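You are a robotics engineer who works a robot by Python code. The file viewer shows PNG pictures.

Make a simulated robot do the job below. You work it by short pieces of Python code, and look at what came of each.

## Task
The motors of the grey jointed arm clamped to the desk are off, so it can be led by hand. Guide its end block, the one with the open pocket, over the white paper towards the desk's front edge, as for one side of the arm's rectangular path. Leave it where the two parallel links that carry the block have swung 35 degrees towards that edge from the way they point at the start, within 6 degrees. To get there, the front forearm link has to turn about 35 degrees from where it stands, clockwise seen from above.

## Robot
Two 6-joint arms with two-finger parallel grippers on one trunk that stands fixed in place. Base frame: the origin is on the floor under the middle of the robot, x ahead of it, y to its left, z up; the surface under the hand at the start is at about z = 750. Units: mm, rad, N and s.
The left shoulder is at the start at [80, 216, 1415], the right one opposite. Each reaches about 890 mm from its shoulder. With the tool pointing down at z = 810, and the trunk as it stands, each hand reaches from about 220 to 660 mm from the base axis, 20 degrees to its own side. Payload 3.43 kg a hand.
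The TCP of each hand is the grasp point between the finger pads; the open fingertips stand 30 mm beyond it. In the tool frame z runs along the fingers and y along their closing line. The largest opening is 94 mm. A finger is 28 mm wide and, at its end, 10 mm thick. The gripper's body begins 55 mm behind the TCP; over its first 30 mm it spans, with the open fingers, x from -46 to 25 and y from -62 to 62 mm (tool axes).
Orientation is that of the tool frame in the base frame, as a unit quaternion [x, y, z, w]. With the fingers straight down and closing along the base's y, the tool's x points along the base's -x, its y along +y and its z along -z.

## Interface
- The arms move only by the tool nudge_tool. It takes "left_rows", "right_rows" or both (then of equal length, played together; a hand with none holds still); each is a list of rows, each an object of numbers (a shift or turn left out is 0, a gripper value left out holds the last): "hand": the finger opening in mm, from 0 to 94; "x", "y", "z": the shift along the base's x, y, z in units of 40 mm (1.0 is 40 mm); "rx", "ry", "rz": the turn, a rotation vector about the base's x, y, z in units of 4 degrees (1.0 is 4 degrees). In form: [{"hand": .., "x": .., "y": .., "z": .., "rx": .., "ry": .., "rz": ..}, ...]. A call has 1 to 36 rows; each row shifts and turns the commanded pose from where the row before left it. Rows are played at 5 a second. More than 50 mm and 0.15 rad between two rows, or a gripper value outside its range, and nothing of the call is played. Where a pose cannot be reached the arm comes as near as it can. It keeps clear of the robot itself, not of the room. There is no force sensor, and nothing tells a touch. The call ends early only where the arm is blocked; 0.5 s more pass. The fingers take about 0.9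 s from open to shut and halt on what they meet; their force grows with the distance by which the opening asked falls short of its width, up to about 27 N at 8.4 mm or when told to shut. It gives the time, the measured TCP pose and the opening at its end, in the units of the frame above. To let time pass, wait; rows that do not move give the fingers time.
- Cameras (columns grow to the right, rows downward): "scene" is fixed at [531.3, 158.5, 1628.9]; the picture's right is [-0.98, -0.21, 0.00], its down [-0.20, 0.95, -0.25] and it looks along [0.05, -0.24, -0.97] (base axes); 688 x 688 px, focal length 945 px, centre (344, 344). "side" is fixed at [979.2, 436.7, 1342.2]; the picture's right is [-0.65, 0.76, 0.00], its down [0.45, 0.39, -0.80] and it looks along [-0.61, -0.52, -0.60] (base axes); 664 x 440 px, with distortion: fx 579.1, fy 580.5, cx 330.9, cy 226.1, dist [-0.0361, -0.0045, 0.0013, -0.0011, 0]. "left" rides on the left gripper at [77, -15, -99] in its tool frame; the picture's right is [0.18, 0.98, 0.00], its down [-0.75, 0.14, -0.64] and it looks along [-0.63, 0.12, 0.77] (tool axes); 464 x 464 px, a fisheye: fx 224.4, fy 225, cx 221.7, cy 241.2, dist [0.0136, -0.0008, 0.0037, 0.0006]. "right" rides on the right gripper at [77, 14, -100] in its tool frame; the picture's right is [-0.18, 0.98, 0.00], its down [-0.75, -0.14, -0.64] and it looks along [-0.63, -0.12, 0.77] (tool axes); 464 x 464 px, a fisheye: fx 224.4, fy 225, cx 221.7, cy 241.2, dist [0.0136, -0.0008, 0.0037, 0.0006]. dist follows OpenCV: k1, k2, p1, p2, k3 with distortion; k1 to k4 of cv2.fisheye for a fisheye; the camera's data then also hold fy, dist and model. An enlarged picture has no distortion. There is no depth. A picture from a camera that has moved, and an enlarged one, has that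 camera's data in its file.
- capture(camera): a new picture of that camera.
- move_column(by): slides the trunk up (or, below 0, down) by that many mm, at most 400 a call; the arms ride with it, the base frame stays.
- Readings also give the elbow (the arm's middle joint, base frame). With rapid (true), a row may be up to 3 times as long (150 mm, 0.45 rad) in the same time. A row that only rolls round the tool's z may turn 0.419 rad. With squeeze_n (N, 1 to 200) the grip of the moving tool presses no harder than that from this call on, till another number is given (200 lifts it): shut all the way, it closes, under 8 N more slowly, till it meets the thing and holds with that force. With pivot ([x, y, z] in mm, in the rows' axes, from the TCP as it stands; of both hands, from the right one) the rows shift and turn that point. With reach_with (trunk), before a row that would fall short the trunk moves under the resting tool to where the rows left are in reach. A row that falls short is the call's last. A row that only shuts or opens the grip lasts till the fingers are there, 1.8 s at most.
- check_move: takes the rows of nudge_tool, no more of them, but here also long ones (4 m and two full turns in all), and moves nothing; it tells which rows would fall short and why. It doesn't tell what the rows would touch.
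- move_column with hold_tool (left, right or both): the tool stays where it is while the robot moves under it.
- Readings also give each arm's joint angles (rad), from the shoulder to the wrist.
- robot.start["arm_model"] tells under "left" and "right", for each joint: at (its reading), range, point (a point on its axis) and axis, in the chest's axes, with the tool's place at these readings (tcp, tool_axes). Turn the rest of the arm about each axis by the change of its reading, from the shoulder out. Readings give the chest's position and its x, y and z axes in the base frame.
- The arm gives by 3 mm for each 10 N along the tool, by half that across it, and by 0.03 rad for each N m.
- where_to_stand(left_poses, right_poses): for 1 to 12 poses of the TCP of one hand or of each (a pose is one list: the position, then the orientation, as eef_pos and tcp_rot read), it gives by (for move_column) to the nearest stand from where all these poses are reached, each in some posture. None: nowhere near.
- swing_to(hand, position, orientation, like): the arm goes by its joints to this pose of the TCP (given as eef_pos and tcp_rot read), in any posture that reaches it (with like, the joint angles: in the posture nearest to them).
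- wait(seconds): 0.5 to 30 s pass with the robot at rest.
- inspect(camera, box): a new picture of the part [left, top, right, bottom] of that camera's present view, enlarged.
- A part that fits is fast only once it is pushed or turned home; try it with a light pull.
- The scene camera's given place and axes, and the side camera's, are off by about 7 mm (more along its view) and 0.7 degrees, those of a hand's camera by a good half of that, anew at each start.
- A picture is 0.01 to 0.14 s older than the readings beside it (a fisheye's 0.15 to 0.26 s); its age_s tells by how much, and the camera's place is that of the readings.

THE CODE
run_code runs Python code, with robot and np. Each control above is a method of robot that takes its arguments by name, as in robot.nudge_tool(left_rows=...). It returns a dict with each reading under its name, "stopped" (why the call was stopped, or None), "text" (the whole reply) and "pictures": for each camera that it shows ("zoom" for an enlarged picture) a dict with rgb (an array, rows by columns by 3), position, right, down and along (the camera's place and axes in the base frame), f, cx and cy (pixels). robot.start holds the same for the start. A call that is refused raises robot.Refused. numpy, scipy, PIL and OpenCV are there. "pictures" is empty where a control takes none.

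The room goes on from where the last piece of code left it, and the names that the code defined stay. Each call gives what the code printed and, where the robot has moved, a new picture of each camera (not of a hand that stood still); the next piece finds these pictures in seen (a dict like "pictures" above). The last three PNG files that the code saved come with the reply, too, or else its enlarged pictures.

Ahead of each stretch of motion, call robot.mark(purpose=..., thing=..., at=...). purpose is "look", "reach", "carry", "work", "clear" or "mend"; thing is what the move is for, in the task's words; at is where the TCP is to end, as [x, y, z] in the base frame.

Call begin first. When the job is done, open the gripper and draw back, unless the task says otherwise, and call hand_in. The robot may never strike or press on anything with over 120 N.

Request:
begin()

```text
The code runs in /workdir/runs/start0.
time: 0.0
left_eef_pos: [584.9, 292.1, 1012.6]
left_tcp_rot: [0.0, 1.0, 0.0, 0.001]
left_width: 94.0
left_joint angles: [0.152, 0.504, 0.0, 1.508, -0.002, -2.011, -0.154]
left_elbow: [285.5, 245.2, 1113.9]
right_eef_pos: [581.0, -221.5, 909.9]
right_tcp_rot: [0.001, 1.0, 0.001, 0.0]
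right_width: 94.0
right_joint angles: [0.01, 0.422, 0.0, 1.314, 0.0, -1.737, -0.01]
right_elbow: [262.3, -218.8, 1097.8]
trunk travel left (down, up): [-747.0, 93.0]
chest position: [0.6, -0.4, 1414.8]
chest axes: [[1.0, -0.0002, -0.0003], [0.0002, 1.0, 0.0], [0.0003, 0.0, 1.0]]
at 0 s; pictures: scene, right, left, side
```

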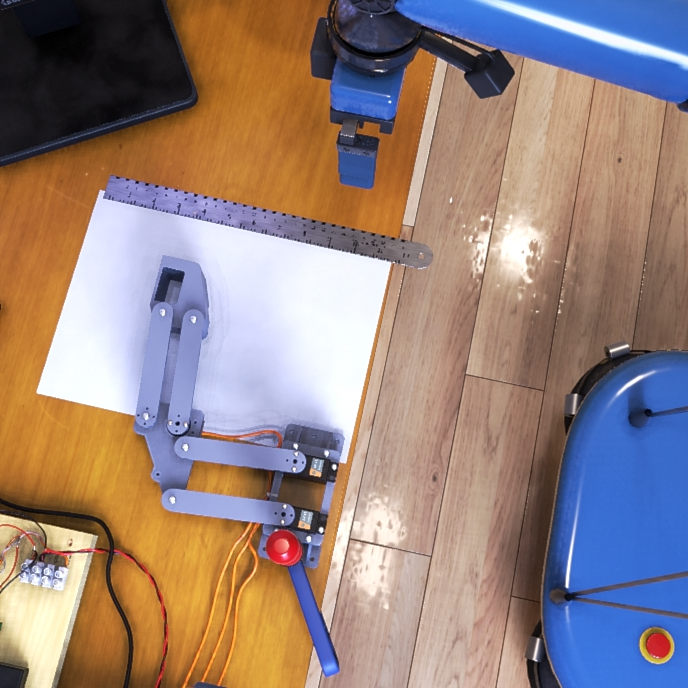

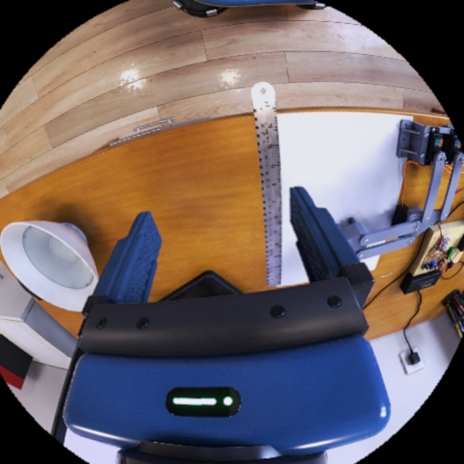

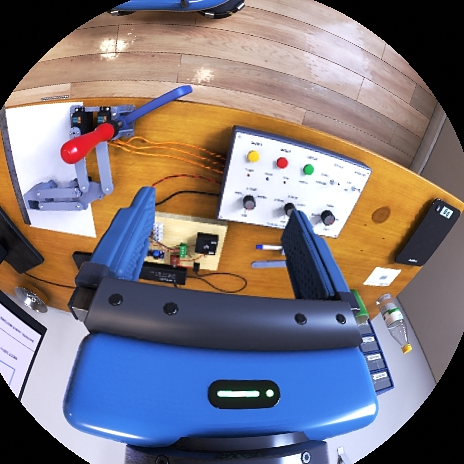

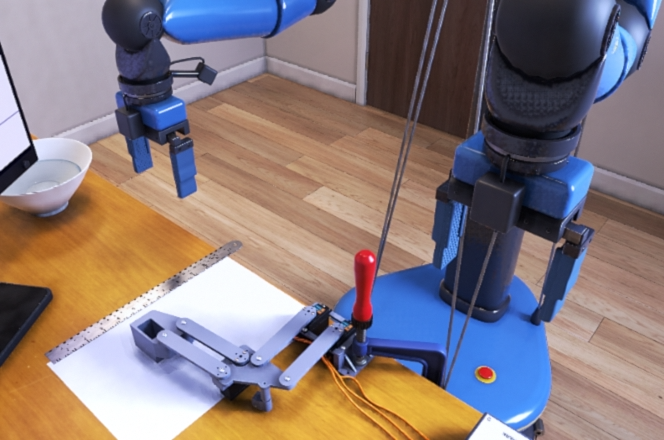

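```python
from PIL import Image
S=robot.start
print(S.keys())
for k,v in S['pictures'].items():
    print(k,{a:b for a,b in v.items() if a!='rgb'})
z1=robot.inspect(camera='scene',box=[110,240,370,560])
z2=robot.inspect(camera='scene',box=[125,245,235,355])
z3=robot.inspect(camera='side',box=[110,270,400,430])
for z in (z1,z2,z3):
    p=z['pictures']['zoom']; print(p['rgb'].shape,{a:b for a,b in p.items() if a!='rgb'})
```

```text
dict_keys(['stopped', 'text', 'time', 'left_eef_pos', 'left_tcp_rot', 'left_width', 'left_joint angles', 'left_elbow', 'right_eef_pos', 'right_tcp_rot', 'right_width', 'right_joint angles', 'right_elbow', 'trunk travel left (down, up)', 'chest position', 'chest axes', 'pictures', 'arm_model'])
scene {'position': array([ 531.3,  158.5, 1628.9]), 'right': array([-0.9785, -0.2062,  0.    ]), 'down': array([-0.1998,  0.948 , -0.2479]), 'along': array([ 0.0511, -0.2426, -0.9688]), 'f': 945.1, 'cx': 344.0, 'cy': 344.0, 'age_s': 0.036}
right {'position': array([ 504.6, -206.2, 1009. ]), 'right': array([0.1834, 0.983 , 0.    ]), 'down': array([ 0.7543, -0.1407,  0.6413]), 'along': array([ 0.6303, -0.1176, -0.7673]), 'f': 224.4, 'cx': 221.7, 'cy': 241.2, 'fy': 225.0, 'dist': array([ 0.0136, -0.0008,  0.0037,  0.0006]), 'model': 'fisheye', 'age_s': 0.2}
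left {'position': array([ 508.1,  279.1, 1110.4]), 'right': array([-1.831e-01,  9.831e-01,  9.000e-04]), 'down': array([0.7525, 0.1396, 0.6436]), 'along': array([ 0.6327,  0.1185, -0.7653]), 'f': 224.4, 'cx': 221.7, 'cy': 241.2, 'fy': 225.0, 'dist': array([ 0.0136, -0.0008,  0.0037,  0.0006]), 'model': 'fisheye', 'age_s': 0.166}
side {'position': array([ 979.2,  436.7, 1342.2]), 'right': array([-0.6505,  0.7595,  0.    ]), 'down': array([ 0.4549,  0.3896, -0.8008]), 'along': array([-0.6082, -0.5209, -0.5989]), 'f': 579.1, 'cx': 330.9, 'cy': 226.1, 'fy': 580.5, 'dist': array([-0.0361, -0.0045,  0.0013, -0.0011,  0.    ]), 'model': 'radial', 'age_s': 0.038}
(688, 688, 3) {'position': array([ 531.3,  158.5, 1628.9]), 'right': array([-0.9785, -0.2062,  0.    ]), 'down': array([-0.1998,  0.948 , -0.2479]), 'along': array([ 0.0511, -0.2426, -0.9688]), 'f': 2032.0, 'cx': 567.6, 'cy': 223.6, 'age_s': 0.036}
(688, 688, 3) {'position': array([ 531.3,  158.5, 1628.9]), 'right': array([-0.9785, -0.2062,  0.    ]), 'down': array([-0.1998,  0.948 , -0.2479]), 'along': array([ 0.0511, -0.2426, -0.9688]), 'f': 5911.4, 'cx': 1369.7, 'cy': 619.2, 'age_s': 0.036}
(441, 664, 3) {'position': array([ 979.2,  436.7, 1342.2]), 'right': array([-0.6505,  0.7595,  0.    ]), 'down': array([ 0.4549,  0.3896, -0.8008]), 'along': array([-0.6082, -0.5209, -0.5989]), 'f': 1316.5, 'cx': 506.0, 'cy': -62.6, 'age_s': 0.038}
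at 0 s; pictures: 002_zoom.png, 003_zoom.png, 004_zoom.png
```

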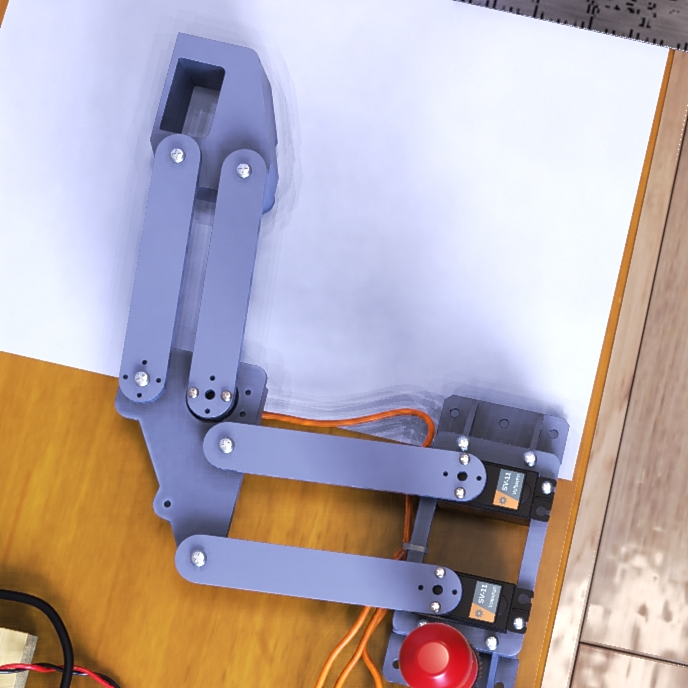

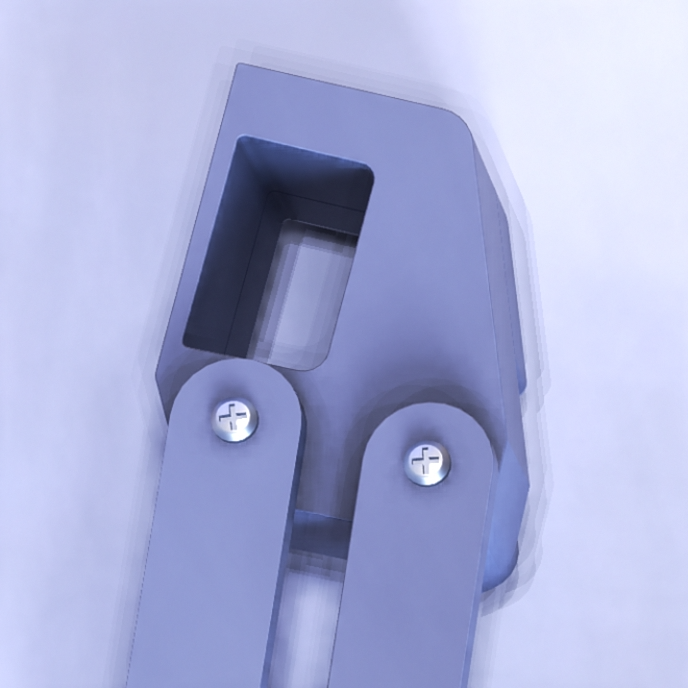

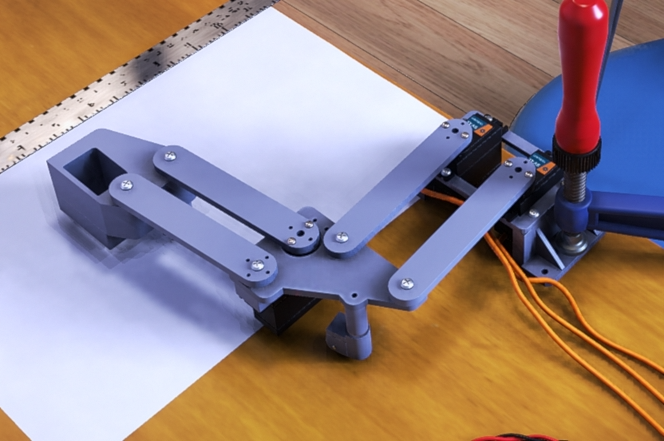

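```python
Z={'sc':z1['pictures']['zoom'],'sc2':z2['pictures']['zoom'],'sd':z3['pictures']['zoom']}
Z['sd2']=robot.inspect(camera='side',box=[120,295,230,368])['pictures']['zoom']
Z['sd3']=robot.inspect(camera='side',box=[200,320,320,420])['pictures']['zoom']
Z['r1']=robot.inspect(camera='right',box=[320,110,464,270])['pictures']['zoom']
for k in ['sd2','sd3','r1']:
    print(k,Z[k]['rgb'].shape,{a:b for a,b in Z[k].items() if a!='rgb'})
```

```text
sd2 (441, 664, 3) {'position': array([ 979.2,  436.7, 1342.2]), 'right': array([-0.6505,  0.7595,  0.    ]), 'down': array([ 0.4549,  0.3896, -0.8008]), 'along': array([-0.6082, -0.5209, -0.5989]), 'f': 3462.5, 'cx': 1267.6, 'cy': -410.7, 'age_s': 0.038}
sd3 (441, 664, 3) {'position': array([ 979.2,  436.7, 1342.2]), 'right': array([-0.6505,  0.7595,  0.    ]), 'down': array([ 0.4549,  0.3896, -0.8008]), 'along': array([-0.6082, -0.5209, -0.5989]), 'f': 2537.1, 'cx': 643.5, 'cy': -410.5, 'age_s': 0.038}
r1 (464, 464, 3) {'position': array([ 504.6, -206.2, 1009. ]), 'right': array([0.1834, 0.983 , 0.    ]), 'down': array([ 0.7543, -0.1407,  0.6413]), 'along': array([ 0.6303, -0.1176, -0.7673]), 'f': 196.8, 'cx': 41.7, 'cy': 421.9, 'age_s': 0.2}
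at 0 s; pictures: 005_zoom.png, 006_zoom.png, 007_zoom.png
```

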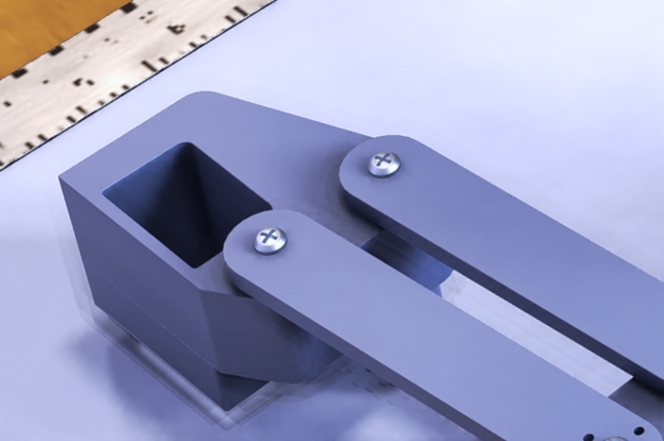

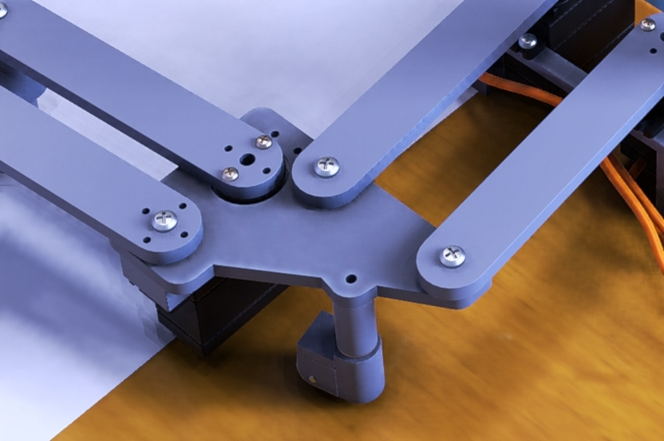

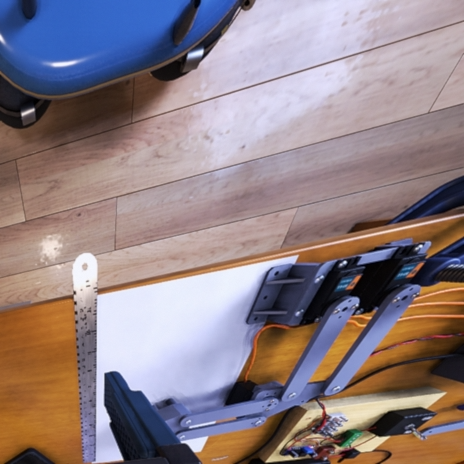

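```python
import cv2
def ray(p,u,v):
    if p.get('model')=='fisheye':
        K=np.array([[p['f'],0,p['cx']],[0,p['fy'],p['cy']],[0,0,1]])
        x,y=cv2.fisheye.undistortPoints(np.array([[[u,v]]],float),K,np.array(p['dist']))[0,0]
    elif p.get('model')=='radial':
        K=np.array([[p['f'],0,p['cx']],[0,p['fy'],p['cy']],[0,0,1]])
        x,y=cv2.undistortPoints(np.array([[[u,v]]],float),K,np.array(p['dist']))[0,0]
    else:
        x,y=(u-p['cx'])/p['f'],(v-p['cy'])/p['f']
    d=p['along']+x*p['right']+y*p['down']
    return np.array(p['position']),d/np.linalg.norm(d)
def tri(*obs):
    A=np.zeros((3,3));b=np.zeros(3);R=[ray(*o) for o in obs]
    for o,d in R:
        M=np.eye(3)-np.outer(d,d);A+=M;b+=M@o
    X=np.linalg.solve(A,b)
    return X.round(1),[round(float(np.linalg.norm(np.cross(X-o,d))),1) for o,d in R]
def onz(p,u,v,z):
    o,d=ray(p,u,v);return o+d*(z-o[2])/d[2]
def proj(p,X):
    r=np.array(X)-p['position'];c=np.array([r@p['right'],r@p['down'],r@p['along']])
    if p.get('model')=='fisheye':
        K=np.array([[p['f'],0,p['cx']],[0,p['fy'],p['cy']],[0,0,1]])
        return cv2.fisheye.projectPoints(c.reshape(1,1,3),np.zeros(3),np.zeros(3),K,np.array(p['dist']))[0][0,0]
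    return np.array([p['cx']+p['f']*c[0]/c[2],p['cy']+p['f']*c[1]/c[2]])
pts={
'B1':[('sc2',234,419),('sd2',270,239)],
'B2':[('sc2',427,463),('sd2',384,163)],
'E1':[('sc',142,378),('sd3',164,219)],
'E2':[('sc',210,395),('sd3',247,160)],
'U1':[('sc',226,445),('sd3',326,166)],
'U2':[('sc',198,558),('sd3',452,256)],
'S1':[('sc',462,476),('sd',455,130)],
'S2':[('sc',438,590),('sd',519,168)],
'c_far':[('sc2',238,63),('sd2',59,177)],
'c_near':[('sc2',465,113),('sd2',203,91)],
'c_far2':[('sc2',155,374),('sd2',200,291)],
'p1':[('sc2',237,135),('sd2',101,192)],
'p2':[('sc2',376,168),('sd2',189,140)],
'p3':[('sc2',181,346),('sd2',194,269)],
'hole':[('sc',166,504),('sd3',351,279)],
}
for k,o in pts.items():
    print(k,tri(*[(Z[a],u,v) for a,u,v in o]))
sc=S['pictures']['scene'];sd=S['pictures']['side'];rr=S['pictures']['right']
print('paper',tri((sc,391,263),(sd,228,257)),tri((sc,101,190),(sd,48,364)))
print('ruler',tri((sc,422,256),(sd,235,245),(rr,263,91)))
print('red',tri((sc,284,547),(sd,365,255)))
print('ruler right only', onz(rr,263,91,751), onz(sc,422,256,751), onz(sd,235,245,751))
```

```text
B1 (array([740.4, -41.3, 807. ]), [1.8, 1.8])
B2 (array([711.6, -40.7, 806.9]), [1.7, 1.7])
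E1 (array([730.4,  54. , 807.2]), [1.9, 1.9])
E2 (array([701.8,  54.9, 805.8]), [1.9, 1.9])
U1 (array([690. ,  73.7, 807.2]), [1.9, 1.9])
U2 (array([689.7, 120.3, 807.3]), [2.1, 2.1])
S1 (array([593.7,  66.1, 806.5]), [1.8, 1.8])
S2 (array([593. , 112.7, 807.2]), [2.0, 2.0])
c_far (array([755.6, -96.6, 799.7]), [1.7, 1.7])
c_near (array([720.4, -95.5, 799.5]), [2.3, 2.3])
c_far2 (array([755.3, -47.3, 799.5]), [1.9, 1.9])
p1 (array([752.7, -85.3, 800.4]), [1.8, 1.8])
p2 (array([731.3, -84.6, 799.9]), [1.9, 1.9])
p3 (array([752.6, -52.3, 800.3]), [1.6, 1.6])
hole (array([708.9, 101.7, 801.1]), [2.2, 2.2])
paper (array([ 548.5, -149.7,  751.4]), [1.4, 1.4]) (array([ 846.7, -165.3,  750.8]), [2.0, 2.0])
ruler (array([ 520. , -164. ,  750.8]), [1.2, 0.7, 0.6])
red (array([578.6, 141.9, 931.4]), [1.2, 1.2])
ruler right only [ 519.32714011 -164.00821251  751.        ] [ 521.03980933 -164.44080266  751.        ] [ 519.80106649 -163.09754796  751.        ]
at 0 s; pictures: none, as the robot has not moved
```

```python
from scipy.spatial.transform import Rotation as Rot
for uv in [(238,63),(455,108),(470,130),(485,260),(505,430),(155,374),(295,511),(350,520)]:
    print(uv,onz(Z['sc2'],*uv,800).round(1))
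print('desk edge',[onz(sc,*uv,750).round(1) for uv in [(436,60),(395,263),(350,465),(308,680)]])
print('paper',[onz(sc,*uv,750.5).round(1) for uv in [(391,263),(101,190),(37,393),(347,463)]])
print('mon base',[onz(sc,*uv,760).round(1) for uv in [(197,100),(165,0),(0,163)]])
ll=S['pictures']['left']
print('monitor corner',tri((sd,38,160),(ll,47,332)))
# block bottom, far side
for uv in [(95,305),(222,372),(228,412)]:
    o,d=ray(Z['sd2'],*uv); print(uv,(o+d*(756.5-o[0])/d[0]).round(1))
def Q(yaw,tilt=0):
    return (Rot.from_euler('y',-tilt,degrees=True)*Rot.from_euler('z',yaw,degrees=True)*Rot.from_quat([0,1,0,0])).as_quat().round(4).tolist()
for yaw in (90,-90):
    poses=[[735,-80,870]+Q(yaw),[735,-80,797]+Q(yaw),[678,-75,797]+Q(yaw),[678,-75,880]+Q(yaw)]
    r=robot.where_to_stand(right_poses=poses); print(yaw,r['text'])
print(S['arm_model']['right'])
```

```text
(238, 63) [756.8 -97.8 800. ]
(455, 108) [723.6 -97.6 800. ]
(470, 130) [720.6 -94.7 800. ]
(485, 260) [713.5 -75.6 800. ]
(505, 430) [704.4 -50.9 800. ]
(155, 374) [756.5 -48.7 800. ]
(295, 511) [731.3 -32.7 800. ]
(350, 520) [723.1 -33.1 800. ]
desk edge [array([ 546.9, -379.6,  750. ]), array([ 545.6, -152.2,  750. ]), array([548.3,  50.9, 750. ]), array([545.7, 243.6, 750. ])]
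paper [array([ 549.4, -151.2,  750.5]), array([ 848.5, -167. ,  750.5]), array([852.2,  45.3, 750.5]), array([551.4,  49.7, 750.5])]
mon base [array([ 776.1, -278.7,  760. ]), array([ 837. , -384.1,  760. ]), array([ 951.5, -170.7,  760. ])]
monitor corner (array([ 830.4,   31.3, 1056.2]), [62.4, 62.4])
(95, 305) [756.5 -91.9 762.9]
(222, 372) [756.5 -40.6 780. ]
(228, 412) [756.5 -42.9 765.6]
90 by: None
-90 by: None
{'at': [0.01047, 0.42185, 0.0, 1.31476, 0.0, -1.73678, -0.0103], 'range': [[-1.8675, 1.8675], [-1.15192, 2.16421], [0.0, 0.0], [0.03491, 2.56563], [-2.86234, 2.86234], [-2.00713, 2.00713], [-3.00197, 3.00197]], 'point': [[79.6, -215.7, 102.1], [79.6, -215.7, 0.2], [124.1, -216.1, -99.0], [261.8, -217.6, -315.2], [368.2, -218.7, -334.9], [581.1, -220.9, -299.2], [581.1, -220.9, -369.2]], 'axis': [[0.0003, 0.0, -1.0], [-0.0105, -0.9999, 0.0], [0.0, 0.0, 0.0], [-0.0105, -0.9999, 0.0], [0.9862, -0.0104, 0.1654], [-0.0105, -0.9999, 0.0], [0.0002, 0.0, -1.0]], 'slides': [False, False, False, False, False, False, False], 'tcp': [581.2, -220.9, -504.2], 'tool_axes': [[-1.0, 0.0002, -0.0002], [0.0002, 1.0, 0.0], [0.0002, 0.0, -1.0]]}
at 0 s; pictures: scene, side
```

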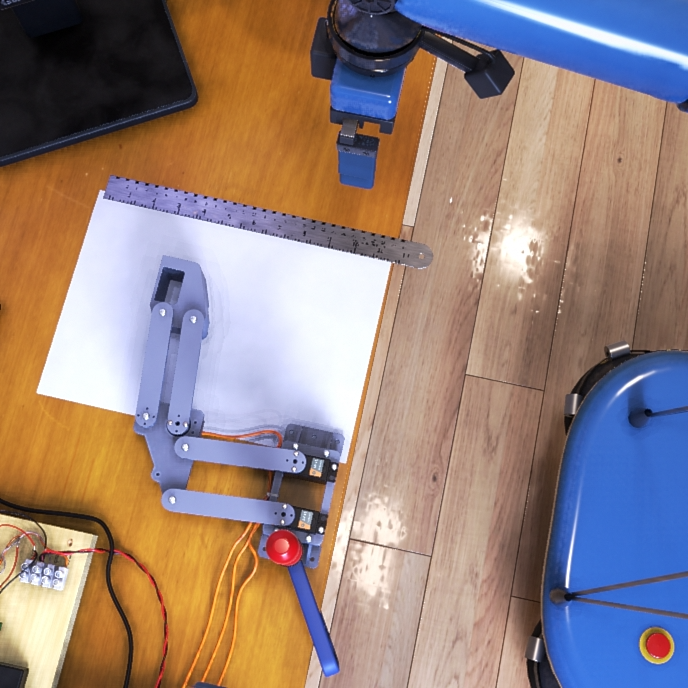

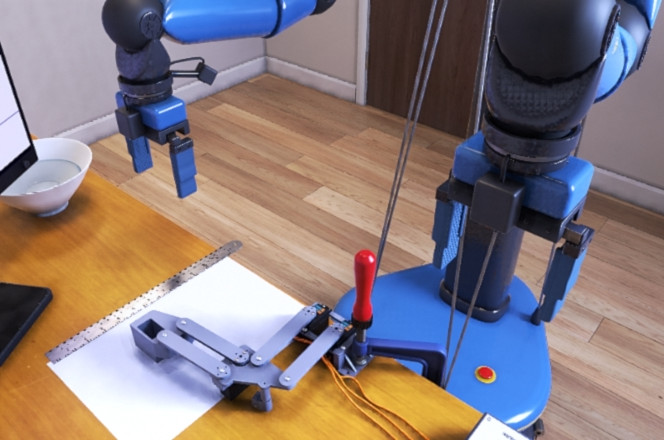

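```python
for tilt in (0,3,5,8,10,15,20,30):
    out=[]
    for yaw in (90,-90):
        for P in ([[733,-80,797]],[[733,-80,850],[733,-80,797],[677,-72,797],[677,-72,860]]):
            r=robot.where_to_stand(right_poses=[p+Q(yaw,tilt) for p in P]); out.append(r['text'])
    print(tilt,Rot.from_quat(Q(90,tilt)).apply([0,0,1]).round(2),out)
r=robot.check_move(right_rows=[{'x':152/40,'y':141/40,'z':-60/40,'rz':90/4},{'z':-53/40}]);print(r['text'])
```

```text
0 [ 0.  0. -1.] ['by: None', 'by: None', 'by: None', 'by: None']
3 [ 0.05  0.   -1.  ] ['by: None', 'by: None', 'by: None', 'by: None']
5 [ 0.09  0.   -1.  ] ['by: -400.0', 'by: None', 'by: -400.0', 'by: None']
8 [ 0.14  0.   -0.99] ['by: -400.0', 'by: None', 'by: -400.0', 'by: None']
10 [ 0.17  0.   -0.98] ['by: -400.0', 'by: None', 'by: -400.0', 'by: None']
15 [ 0.26  0.   -0.97] ['by: -400.0', 'by: -300.0', 'by: -400.0', 'by: -300.0']
20 [ 0.34  0.   -0.94] ['by: -400.0', 'by: -300.0', 'by: -400.0', 'by: -300.0']
30 [ 0.5   0.   -0.87] ['by: -400.0', 'by: -400.0', 'by: -400.0', 'by: -400.0']
right hand would fall short: row 1, 2 (row 1: the arm is stretched; short by 89.0 mm and 0.646 rad; the last pose is in reach with the trunk moved by -300.0 mm; with reach_with the robot looks for a place from which the rows are in reach)
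at 0 s; pictures: scene, side
```

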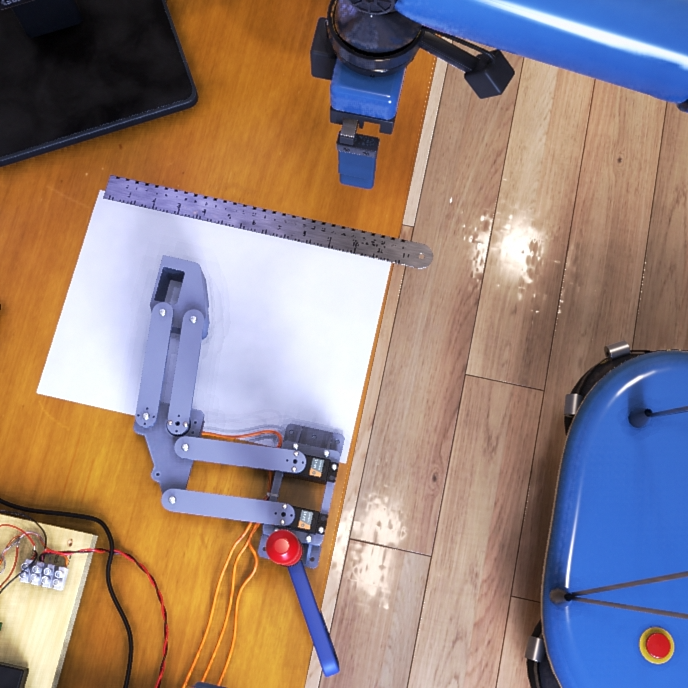

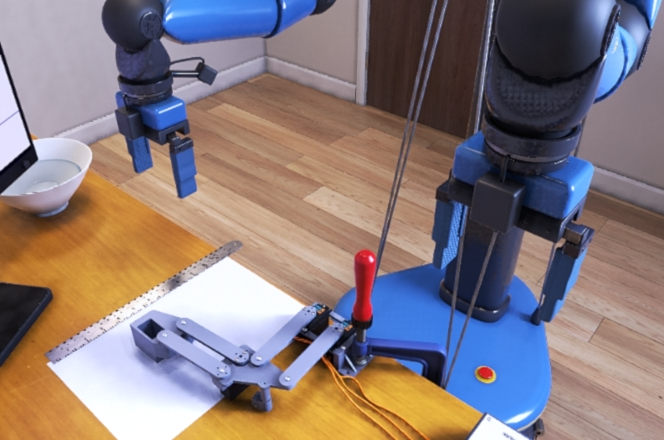

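```python
from scipy.optimize import least_squares
def fk(side,q,dz):
    m=S['arm_model'][side];R=np.eye(3);t=np.zeros(3);pts=[]
    for i in range(7):
        a=np.array(m['axis'][i]);p=np.array(m['point'][i]);pts.append(R@p+t)
        if np.linalg.norm(a)<.5: continue
        Ri=Rot.from_rotvec(a/np.linalg.norm(a)*(q[i]-m['at'][i])).as_matrix()
        t=R@(p-Ri@p)+t;R=R@Ri
    c=np.array(S['chest position'])+[0,0,dz]
    return R@np.array(m['tcp'])+t+c,R@np.array(m['tool_axes']).T,[p+c for p in pts]
def ik(side,P,q4,dz):
    m=S['arm_model'][side];Rt=Rot.from_quat(q4).as_matrix();idx=[0,1,3,4,5,6]
    def full(x):
        q=np.zeros(7);q[idx]=x;return q
    def f(x):
        p,R,_=fk(side,full(x),dz);return np.r_[p-P,200*Rot.from_matrix(R@Rt.T).as_rotvec()]
    s=least_squares(f,np.array(m['at'])[idx]);q=full(s.x)
    return q.round(2),round(float(np.linalg.norm(s.fun)),1),fk(side,q,dz)[2][3].round()
for dz in (0,-135,-270):
    print('L',dz,ik('left',[665,305,1000],Q(0,42),dz))
    print('R',dz,ik('right',[700,-108,885],Q(90,14),dz))
for P,t in [([733,-80,850],4),([733,-80,803],4),([677,-75,803],4),([677,-75,850],4),([677,-75,880],10)]:
    print(P,t,ik('right',P,Q(90,t),-270))
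print('clamp bar',tri((sc,330,668),(sd,440,348)))
o,d=ray(sd,38,160);print([ (o+d*(z-o[2])/d[2]).round() for z in (850,900,950)])
```

```text
L 0 (array([ 0.2 ,  0.31,  0.  ,  1.61,  0.14, -1.19, -0.2 ]), 0.0, array([ 222.,  244., 1081.]))
R 0 (array([-0.19,  0.75,  0.  ,  0.65, -0.05, -1.16, -1.37]), 0.0, array([ 349., -165., 1175.]))
L -135 (array([ 0.2 ,  0.46,  0.  ,  1.83,  0.13, -1.57, -0.15]), 0.0, array([270., 253., 971.]))
R -135 (array([-0.19,  0.71,  0.  ,  1.14, -0.05, -1.62, -1.39]), 0.0, array([ 341., -167., 1030.]))
L -270 (array([ 0.2 ,  0.72,  0.  ,  1.9 ,  0.14, -1.89, -0.1 ]), 0.0, array([341., 267., 896.]))
R -270 (array([-0.19,  0.85,  0.  ,  1.32, -0.05, -1.93, -1.41]), 0.0, array([ 373., -161.,  935.]))
[733, -80, 850] 4 (array([-0.21,  1.08,  0.  ,  0.76, -0.01, -1.77, -1.36]), 0.0, array([ 410., -146., 1006.]))
[733, -80, 803] 4 (array([-0.21,  1.05,  0.  ,  0.66, -0.01, -1.65, -1.36]), 0.0, array([ 406., -147.,  998.]))
[677, -75, 803] 4 (array([-0.24,  0.82,  0.  ,  1.13, -0.02, -1.88, -1.34]), 0.0, array([ 362., -148.,  925.]))
[677, -75, 850] 4 (array([-0.24,  0.87,  0.  ,  1.18, -0.02, -1.99, -1.34]), 0.0, array([ 373., -145.,  940.]))
[677, -75, 880] 10 (array([-0.25,  0.85,  0.  ,  1.33, -0.05, -2.  , -1.35]), 0.0, array([ 367., -144.,  933.]))
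clamp bar (array([528.7, 226.5, 797.6]), [0.7, 0.7])
[array([ 660., -490.,  850.]), array([ 692., -396.,  900.]), array([ 725., -301.,  950.])]
at 0 s; pictures: none, as the robot has not moved
```

```python
def rows_from(poses,hands=None):
    out=[]
    for i in range(1,len(poses)):
        d=(np.array(poses[i][0])-poses[i-1][0])/40
        w=np.degrees((poses[i][1]*poses[i-1][1].inv()).as_rotvec())/4
        r=dict(x=d[0],y=d[1],z=d[2],rx=w[0],ry=w[1],rz=w[2])
        if hands is not None: r['hand']=hands[i]
        out.append({k:float(v) for k,v in r.items()})
    return out
def ease(n,a=0.5):
    t=np.linspace(0,1,n+1);return (1-a)*t+a*(3*t**2-2*t**3)
def line(p0,q0,p1,q1,n,a=0.5):
    R0=Rot.from_quat(q0);w=(Rot.from_quat(q1)*R0.inv()).as_rotvec()
    return [(np.array(p0)+(np.array(p1)-np.array(p0))*s,Rot.from_rotvec(w*s)*R0) for s in ease(n,a)]
n=15
Lr=rows_from(line(S['left_eef_pos'],S['left_tcp_rot'],[665,305,1000],Q(0,42),n))
Rr=rows_from(line(S['right_eef_pos'],S['right_tcp_rot'],[700,-108,885],Q(90,14),n),hands=np.linspace(94,76,n+1))
c=robot.check_move(left_rows=Lr,right_rows=Rr);print(c['text'])
if 'short' not in c['text'].split('\n')[0] or 'no row' in c['text'].lower():
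    robot.mark(purpose='reach',thing='end block of the grey jointed arm',at=[700,-108,885])
    r=robot.nudge_tool(left_rows=Lr,right_rows=Rr);print(r['text'])
```

```text
every row is in reach
time: 4.0
left_eef_pos: [665.0, 307.0, 1002.4]
left_tcp_rot: [0.001, 0.934, 0.002, 0.358]
left_width: 94.0
left_joint angles: [0.199, 0.305, 0.0, 1.613, 0.138, -1.196, -0.202]
left_elbow: [221.4, 243.1, 1081.8]
right_eef_pos: [701.8, -108.4, 886.2]
right_tcp_rot: [0.703, -0.7, 0.088, -0.088]
right_width: 80.3
right_joint angles: [-0.187, 0.745, 0.0, 0.658, -0.049, -1.157, -1.374]
right_elbow: [349.0, -163.9, 1174.2]
left joints allow a turn about the tool's z of: [2.793, -3.142]
right joints allow a turn about the tool's z of: [4.363, -1.571]
trunk travel left (down, up): [-747.0, 93.0]
chest position: [0.7, -0.2, 1414.8]
chest axes: [[1.0, 0.0, -0.0004], [0.0, 1.0, -0.0001], [0.0004, 0.0001, 1.0]]
at 4 s; pictures: scene, right, left, side
```

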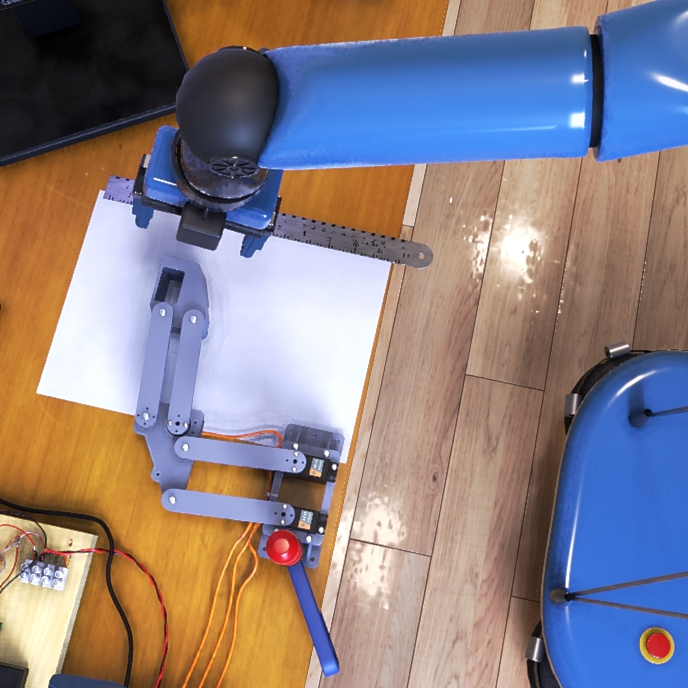

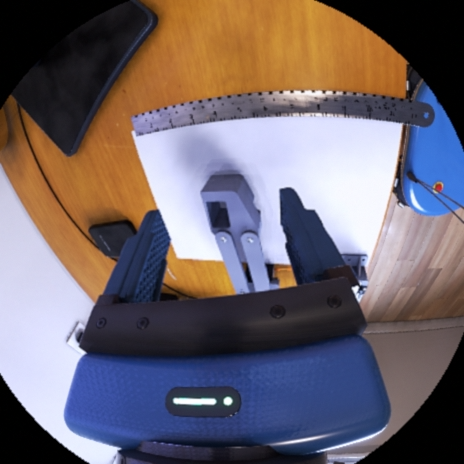

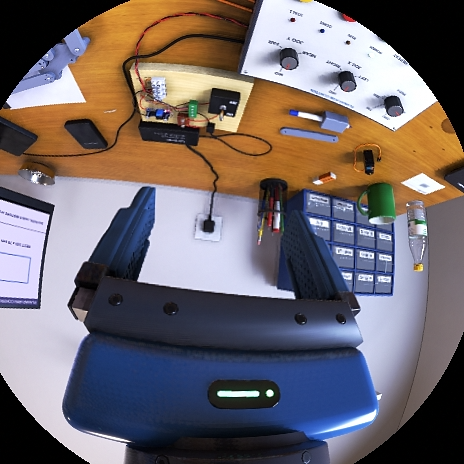

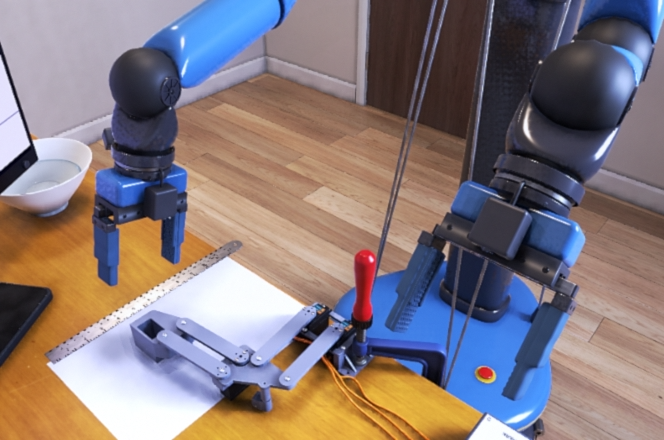

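```python
robot.mark(purpose='reach',thing='end block of the grey jointed arm',at=[700,-108,885])
r=robot.move_column(by=-270,hold_tool='both');print(r['text'])
Z['r2']=robot.inspect(camera='right',box=[180,160,290,270])['pictures']['zoom']
print({a:b for a,b in Z['r2'].items() if a!='rgb'})
```

```text
time: 8.4
left_eef_pos: [664.4, 305.9, 1002.8]
left_tcp_rot: [0.001, 0.933, 0.003, 0.359]
left_width: 94.0
left_joint angles: [0.199, 0.719, 0.0, 1.906, 0.136, -1.895, -0.108]
left_elbow: [341.4, 266.3, 897.9]
right_eef_pos: [702.2, -108.5, 886.5]
right_tcp_rot: [0.703, -0.7, 0.087, -0.088]
right_width: 76.0
right_joint angles: [-0.185, 0.855, 0.0, 1.318, -0.047, -1.927, -1.41]
right_elbow: [373.5, -159.6, 936.8]
trunk travel left (down, up): [-477.0, 363.0]
chest position: [1.5, -0.2, 1146.5]
chest axes: [[1.0, 0.0, -0.0005], [0.0, 1.0, -0.0001], [0.0005, 0.0001, 1.0]]
{'position': array([ 663.2, -184.7,  978.1]), 'right': array([-0.9532,  0.1807, -0.2426]), 'down': array([-0.0244,  0.7535,  0.657 ]), 'along': array([ 0.3015,  0.6322, -0.7138]), 'f': 885.2, 'cx': 173.5, 'cy': 345.2, 'age_s': 0.217}
at 8 s; pictures: scene, right, side, 049_zoom.png
```

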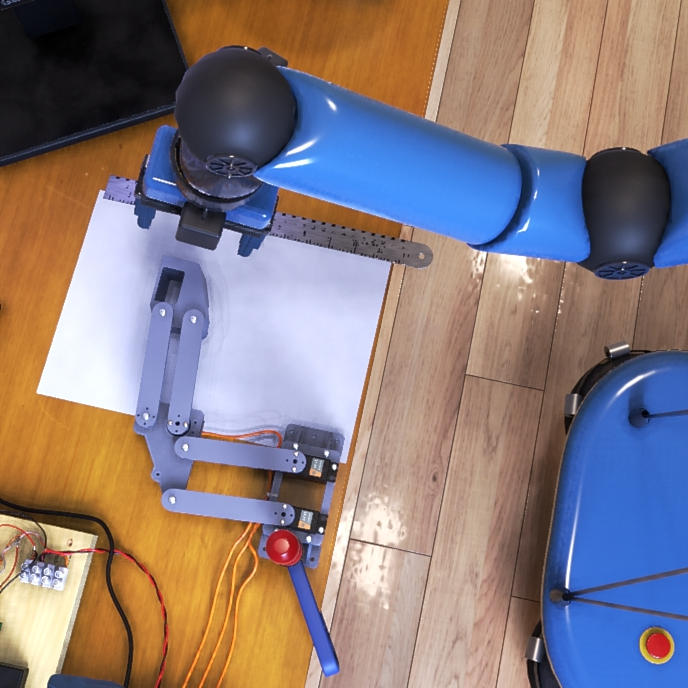

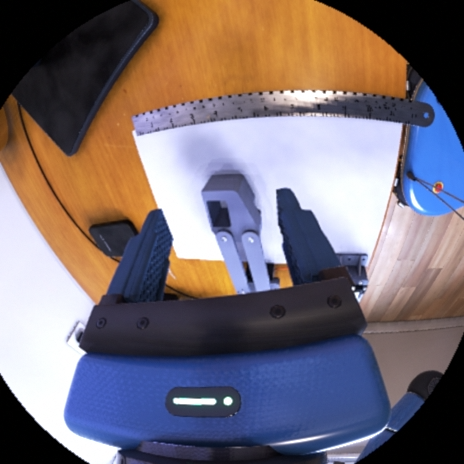

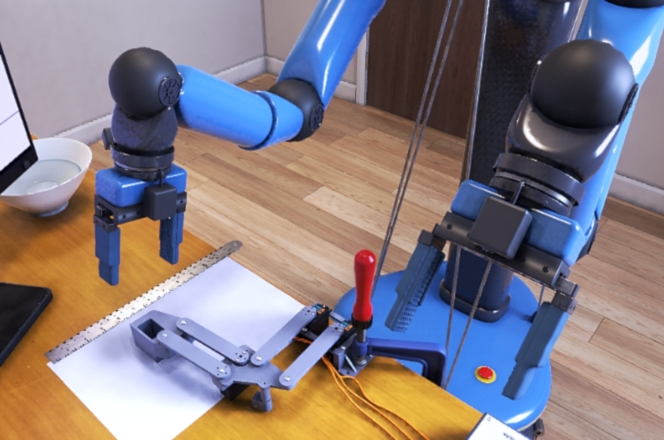

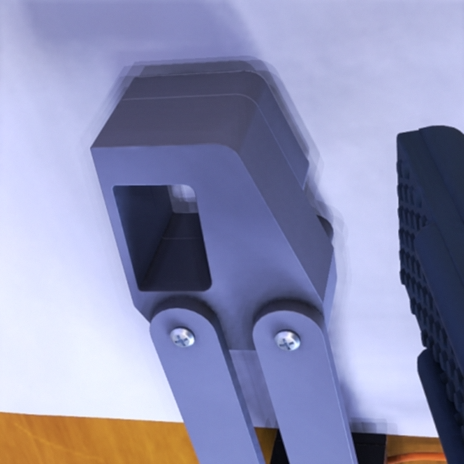

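```python
add={'B1':(182,338),'B2':(288,341),'c_far':(90,148),'p1':(112,185),'p2':(194,184),'p3':(138,291)}
for k,uv in add.items():
    o=[(Z[a],u,v) for a,u,v in pts[k]]
    print(k,tri(*o,(Z['r2'],*uv)),'| scene+hand',tri(o[0],(Z['r2'],*uv)),'| side+hand',tri(o[1],(Z['r2'],*uv)))
for uv in [(90,148),(215,143),(238,153),(280,230),(322,302),(134,305)]:
    print(uv,onz(Z['r2'],*uv,800).round(1))
for uv in [(90,148),(121,99),(135,77)]:
    o,d=ray(Z['r2'],*uv);print(uv,(o+d*(-97-o[1])/d[1]).round(1))
```

```text
B1 (array([737.6, -39.4, 808.7]), [4.4, 2.6, 6.0]) | scene+hand (array([735.3, -40.3, 812.8]), [4.8, 4.8]) | side+hand (array([736.1, -37.7, 807.2]), [4.0, 4.0])
B2 (array([708.9, -39.1, 808.8]), [4.1, 2.6, 5.6]) | scene+hand (array([707. , -40.2, 813.2]), [4.3, 4.3]) | side+hand (array([707.3, -37.7, 807.2]), [3.8, 3.8])
c_far (array([752.8, -93.4, 801.9]), [4.8, 2.7, 6.6]) | scene+hand (array([749.6, -93.8, 807.5]), [5.1, 5.1]) | side+hand (array([751.5, -91.5, 800.2]), [4.4, 4.4])
p1 (array([749.7, -82.8, 802. ]), [4.8, 2.6, 6.6]) | scene+hand (array([747. , -83.3, 806.8]), [5.3, 5.3]) | side+hand (array([748.2, -81.2, 800.3]), [4.3, 4.3])
p2 (array([728.5, -82.2, 801.9]), [4.7, 2.6, 6.1]) | scene+hand (array([726. , -83. , 807.6]), [4.8, 4.8]) | side+hand (array([727. , -80.5, 800.1]), [4.0, 4.0])
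p3 (array([749.8, -50. , 802. ]), [4.4, 2.6, 6.2]) | scene+hand (array([747.2, -50.8, 806.2]), [4.9, 4.9]) | side+hand (array([748.4, -48.3, 800.5]), [4.1, 4.1])
(90, 148) [747.6 -89.6 800. ]
(215, 143) [716.6 -89.4 800. ]
(238, 153) [711.6 -86.5 800. ]
(280, 230) [704.  -65.2 800. ]
(322, 302) [695.5 -43.  800. ]
(134, 305) [747.1 -41.3 800. ]
(90, 148) [741.  -97.  813.9]
(121, 99) [740.9 -97.  790.3]
(135, 77) [740.8 -97.  778.3]
at 8 s; pictures: none, as the robot has not moved
```

```python
from PIL import ImageDraw
cur=r
P=np.array(cur['right_eef_pos']);Rt=Rot.from_quat(cur['right_tcp_rot']);w=cur['right_width']/2
tips=[P+Rt.apply([x,s*(w+t),30]) for s in (-1,1) for x,t in ((-14,0),(14,0),(14,10),(-14,10))]
Z['f_sd']=robot.inspect(camera='side',box=[85,215,205,295])['pictures']['zoom']
Z['f_sc']=robot.inspect(camera='scene',box=[120,150,290,320])['pictures']['zoom']
Z['f_r']=robot.inspect(camera='right',box=[130,140,330,340])['pictures']['zoom']
for k in ['f_sd','f_sc','f_r']:
    im=Image.fromarray(Z[k]['rgb']).resize((Z[k]['rgb'].shape[1]*2,Z[k]['rgb'].shape[0]*2),Image.LANCZOS);dr=ImageDraw.Draw(im)
    uv=[tuple(proj(Z[k],t)*2) for t in tips];print(k,np.round(uv))
    for j in (0,4): dr.line(uv[j:j+4]+[uv[j]],fill=(255,0,0),width=1)
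    im.save(k+'.png')
```

```text
f_sd [[ 436.  737.]
 [ 294.  629.]
 [ 212.  656.]
 [ 355.  766.]
 [1003.  536.]
 [ 860.  439.]
 [ 928.  416.]
 [1071.  511.]]
f_sc [[ 319.  686.]
 [ 385.  445.]
 [ 292.  419.]
 [ 226.  660.]
 [1014.  878.]
 [1073.  640.]
 [1162.  665.]
 [1104.  903.]]
f_r [[220. 431.]
 [164. 295.]
 [105. 305.]
 [168. 439.]
 [648. 366.]
 [643. 212.]
 [711. 200.]
 [708. 356.]]
at 8 s; pictures: f_sd.png, f_sc.png, f_r.png
```

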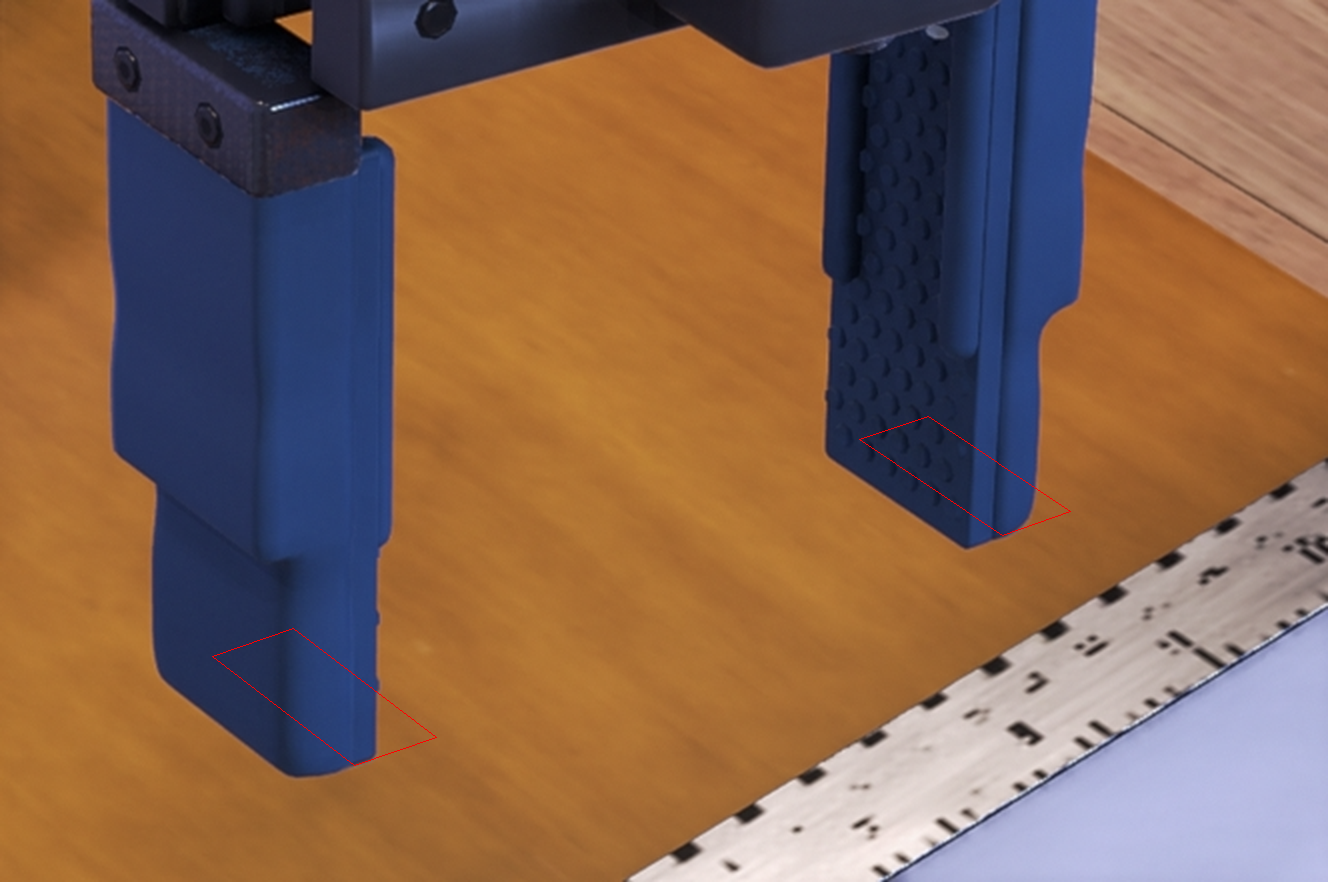

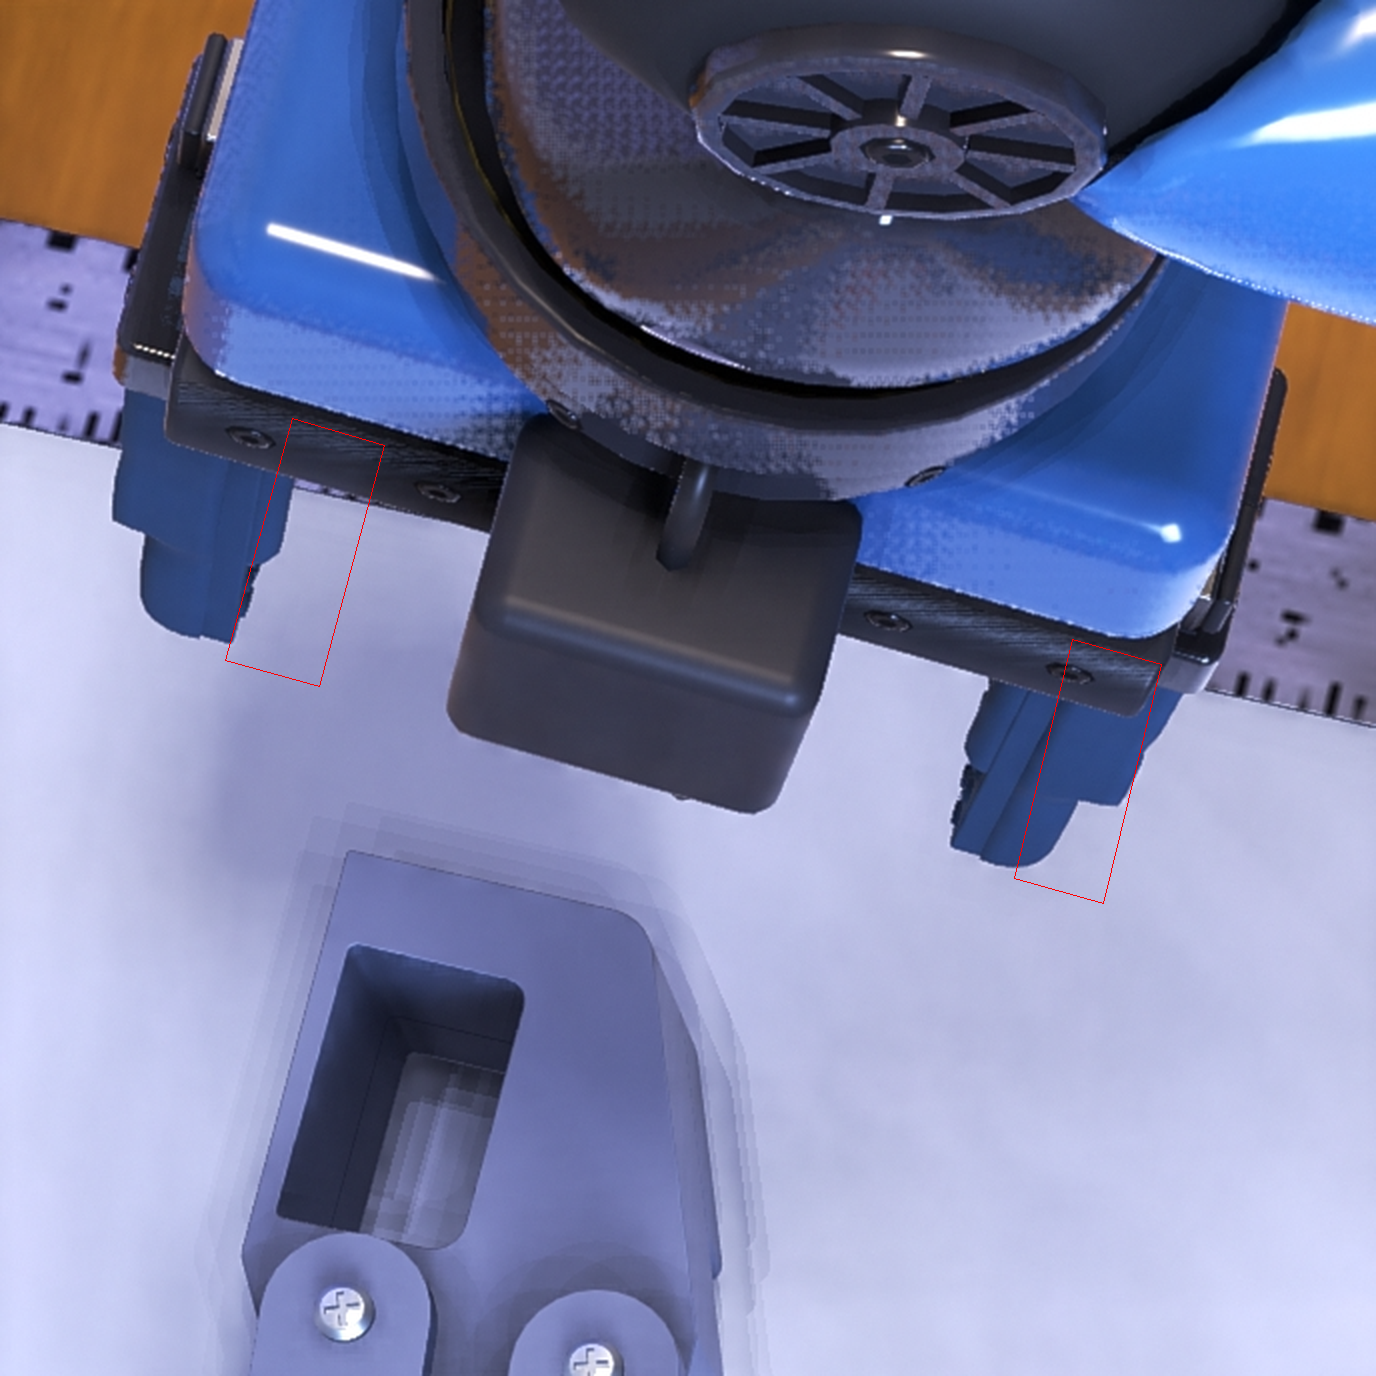

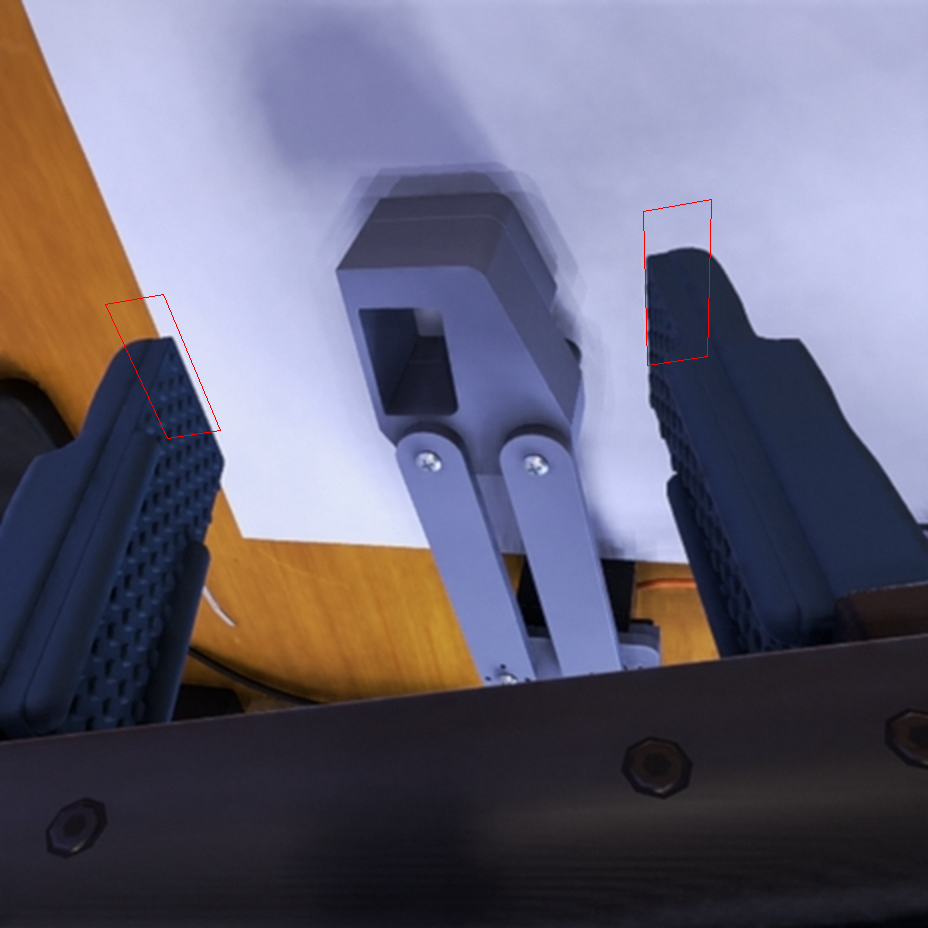

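```python
a=tri((Z['f_sd'],376/2,756/2),(Z['f_sc'],232/2,641/2))[0];b=tri((Z['f_sd'],969/2,548/2),(Z['f_sc'],950/2,846/2))[0]
off=(tips[0]+tips[4])/2-(a+b)/2;print(a,b,tips[0],tips[4],'offset',off)
for k in pts: print(k,tri(*[(Z[a],u,v) for a,u,v in pts[k]])[0]+off.round(1))
```

```text
[754.6 -95.1 869.7] [678.8 -94.8 850.5] [746.34312842 -94.2889071  866.76604317] [672.67242582 -94.59563771 848.09699136] offset [-7.19222288  0.50772759 -2.66848273]
B1 [733.2 -40.8 804.3]
B2 [704.4 -40.2 804.2]
E1 [723.2  54.5 804.5]
E2 [694.6  55.4 803.1]
U1 [682.8  74.2 804.5]
U2 [682.5 120.8 804.6]
S1 [586.5  66.6 803.8]
S2 [585.8 113.2 804.5]
c_far [748.4 -96.1 797. ]
c_near [713.2 -95.  796.8]
c_far2 [748.1 -46.8 796.8]
p1 [745.5 -84.8 797.7]
p2 [724.1 -84.1 797.2]
p3 [745.4 -51.8 797.6]
hole [701.7 102.2 798.4]
at 8 s; pictures: none, as the robot has not moved
```

```python
G=np.array([724.4,-79,800]);qG=Q(90,3)
P0=np.array(cur['right_eef_pos']);R0=Rot.from_quat(cur['right_tcp_rot']);wv=(Rot.from_quat(qG)*R0.inv()).as_rotvec()
C=[P0,np.array([721,-79,872.]),np.array([722,-79,850.]),G]
n=10;poses=[]
for s in ease(n,0.6):
    p=(1-s)**3*C[0]+3*s*(1-s)**2*C[1]+3*s*s*(1-s)*C[2]+s**3*C[3]
    u=min(1,s/0.7);poses.append((p,Rot.from_rotvec(wv*u)*R0))
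Rr=rows_from(poses)
c=robot.check_move(right_rows=Rr);print(c['text'])
if c['text'].startswith('every row'):
    robot.mark(purpose='reach',thing='end block of the grey jointed arm',at=G.tolist())
    cur=robot.nudge_tool(right_rows=Rr);print(cur['text'])
    Z['g_r']=robot.inspect(camera='right',box=[130,140,330,340])['pictures']['zoom']
    Z['g_sd']=robot.inspect(camera='side',box=[100,270,250,370])['pictures']['zoom']
```

```text
every row is in reach
time: 10.9
left_eef_pos: [664.6, 306.0, 1000.7]
left_tcp_rot: [0.001, 0.934, 0.002, 0.358]
left_width: 94.0
left_joint angles: [0.199, 0.716, 0.0, 1.904, 0.136, -1.894, -0.108]
left_elbow: [341.4, 266.3, 897.9]
right_eef_pos: [722.0, -79.5, 799.6]
right_tcp_rot: [-0.706, 0.708, -0.018, 0.017]
right_width: 76.0
right_joint angles: [-0.213, 1.018, 0.0, 0.724, -0.014, -1.691, -1.356]
right_elbow: [398.4, -147.3, 986.5]
right joints allow a turn about the tool's z of: [4.363, -1.571]
trunk travel left (down, up): [-477.0, 363.0]
chest position: [1.3, -0.2, 1146.6]
chest axes: [[1.0, 0.0, -0.0004], [0.0, 1.0, -0.0001], [0.0004, 0.0001, 1.0]]
at 11 s; pictures: scene, right, side, 056_zoom.png, 057_zoom.png
```

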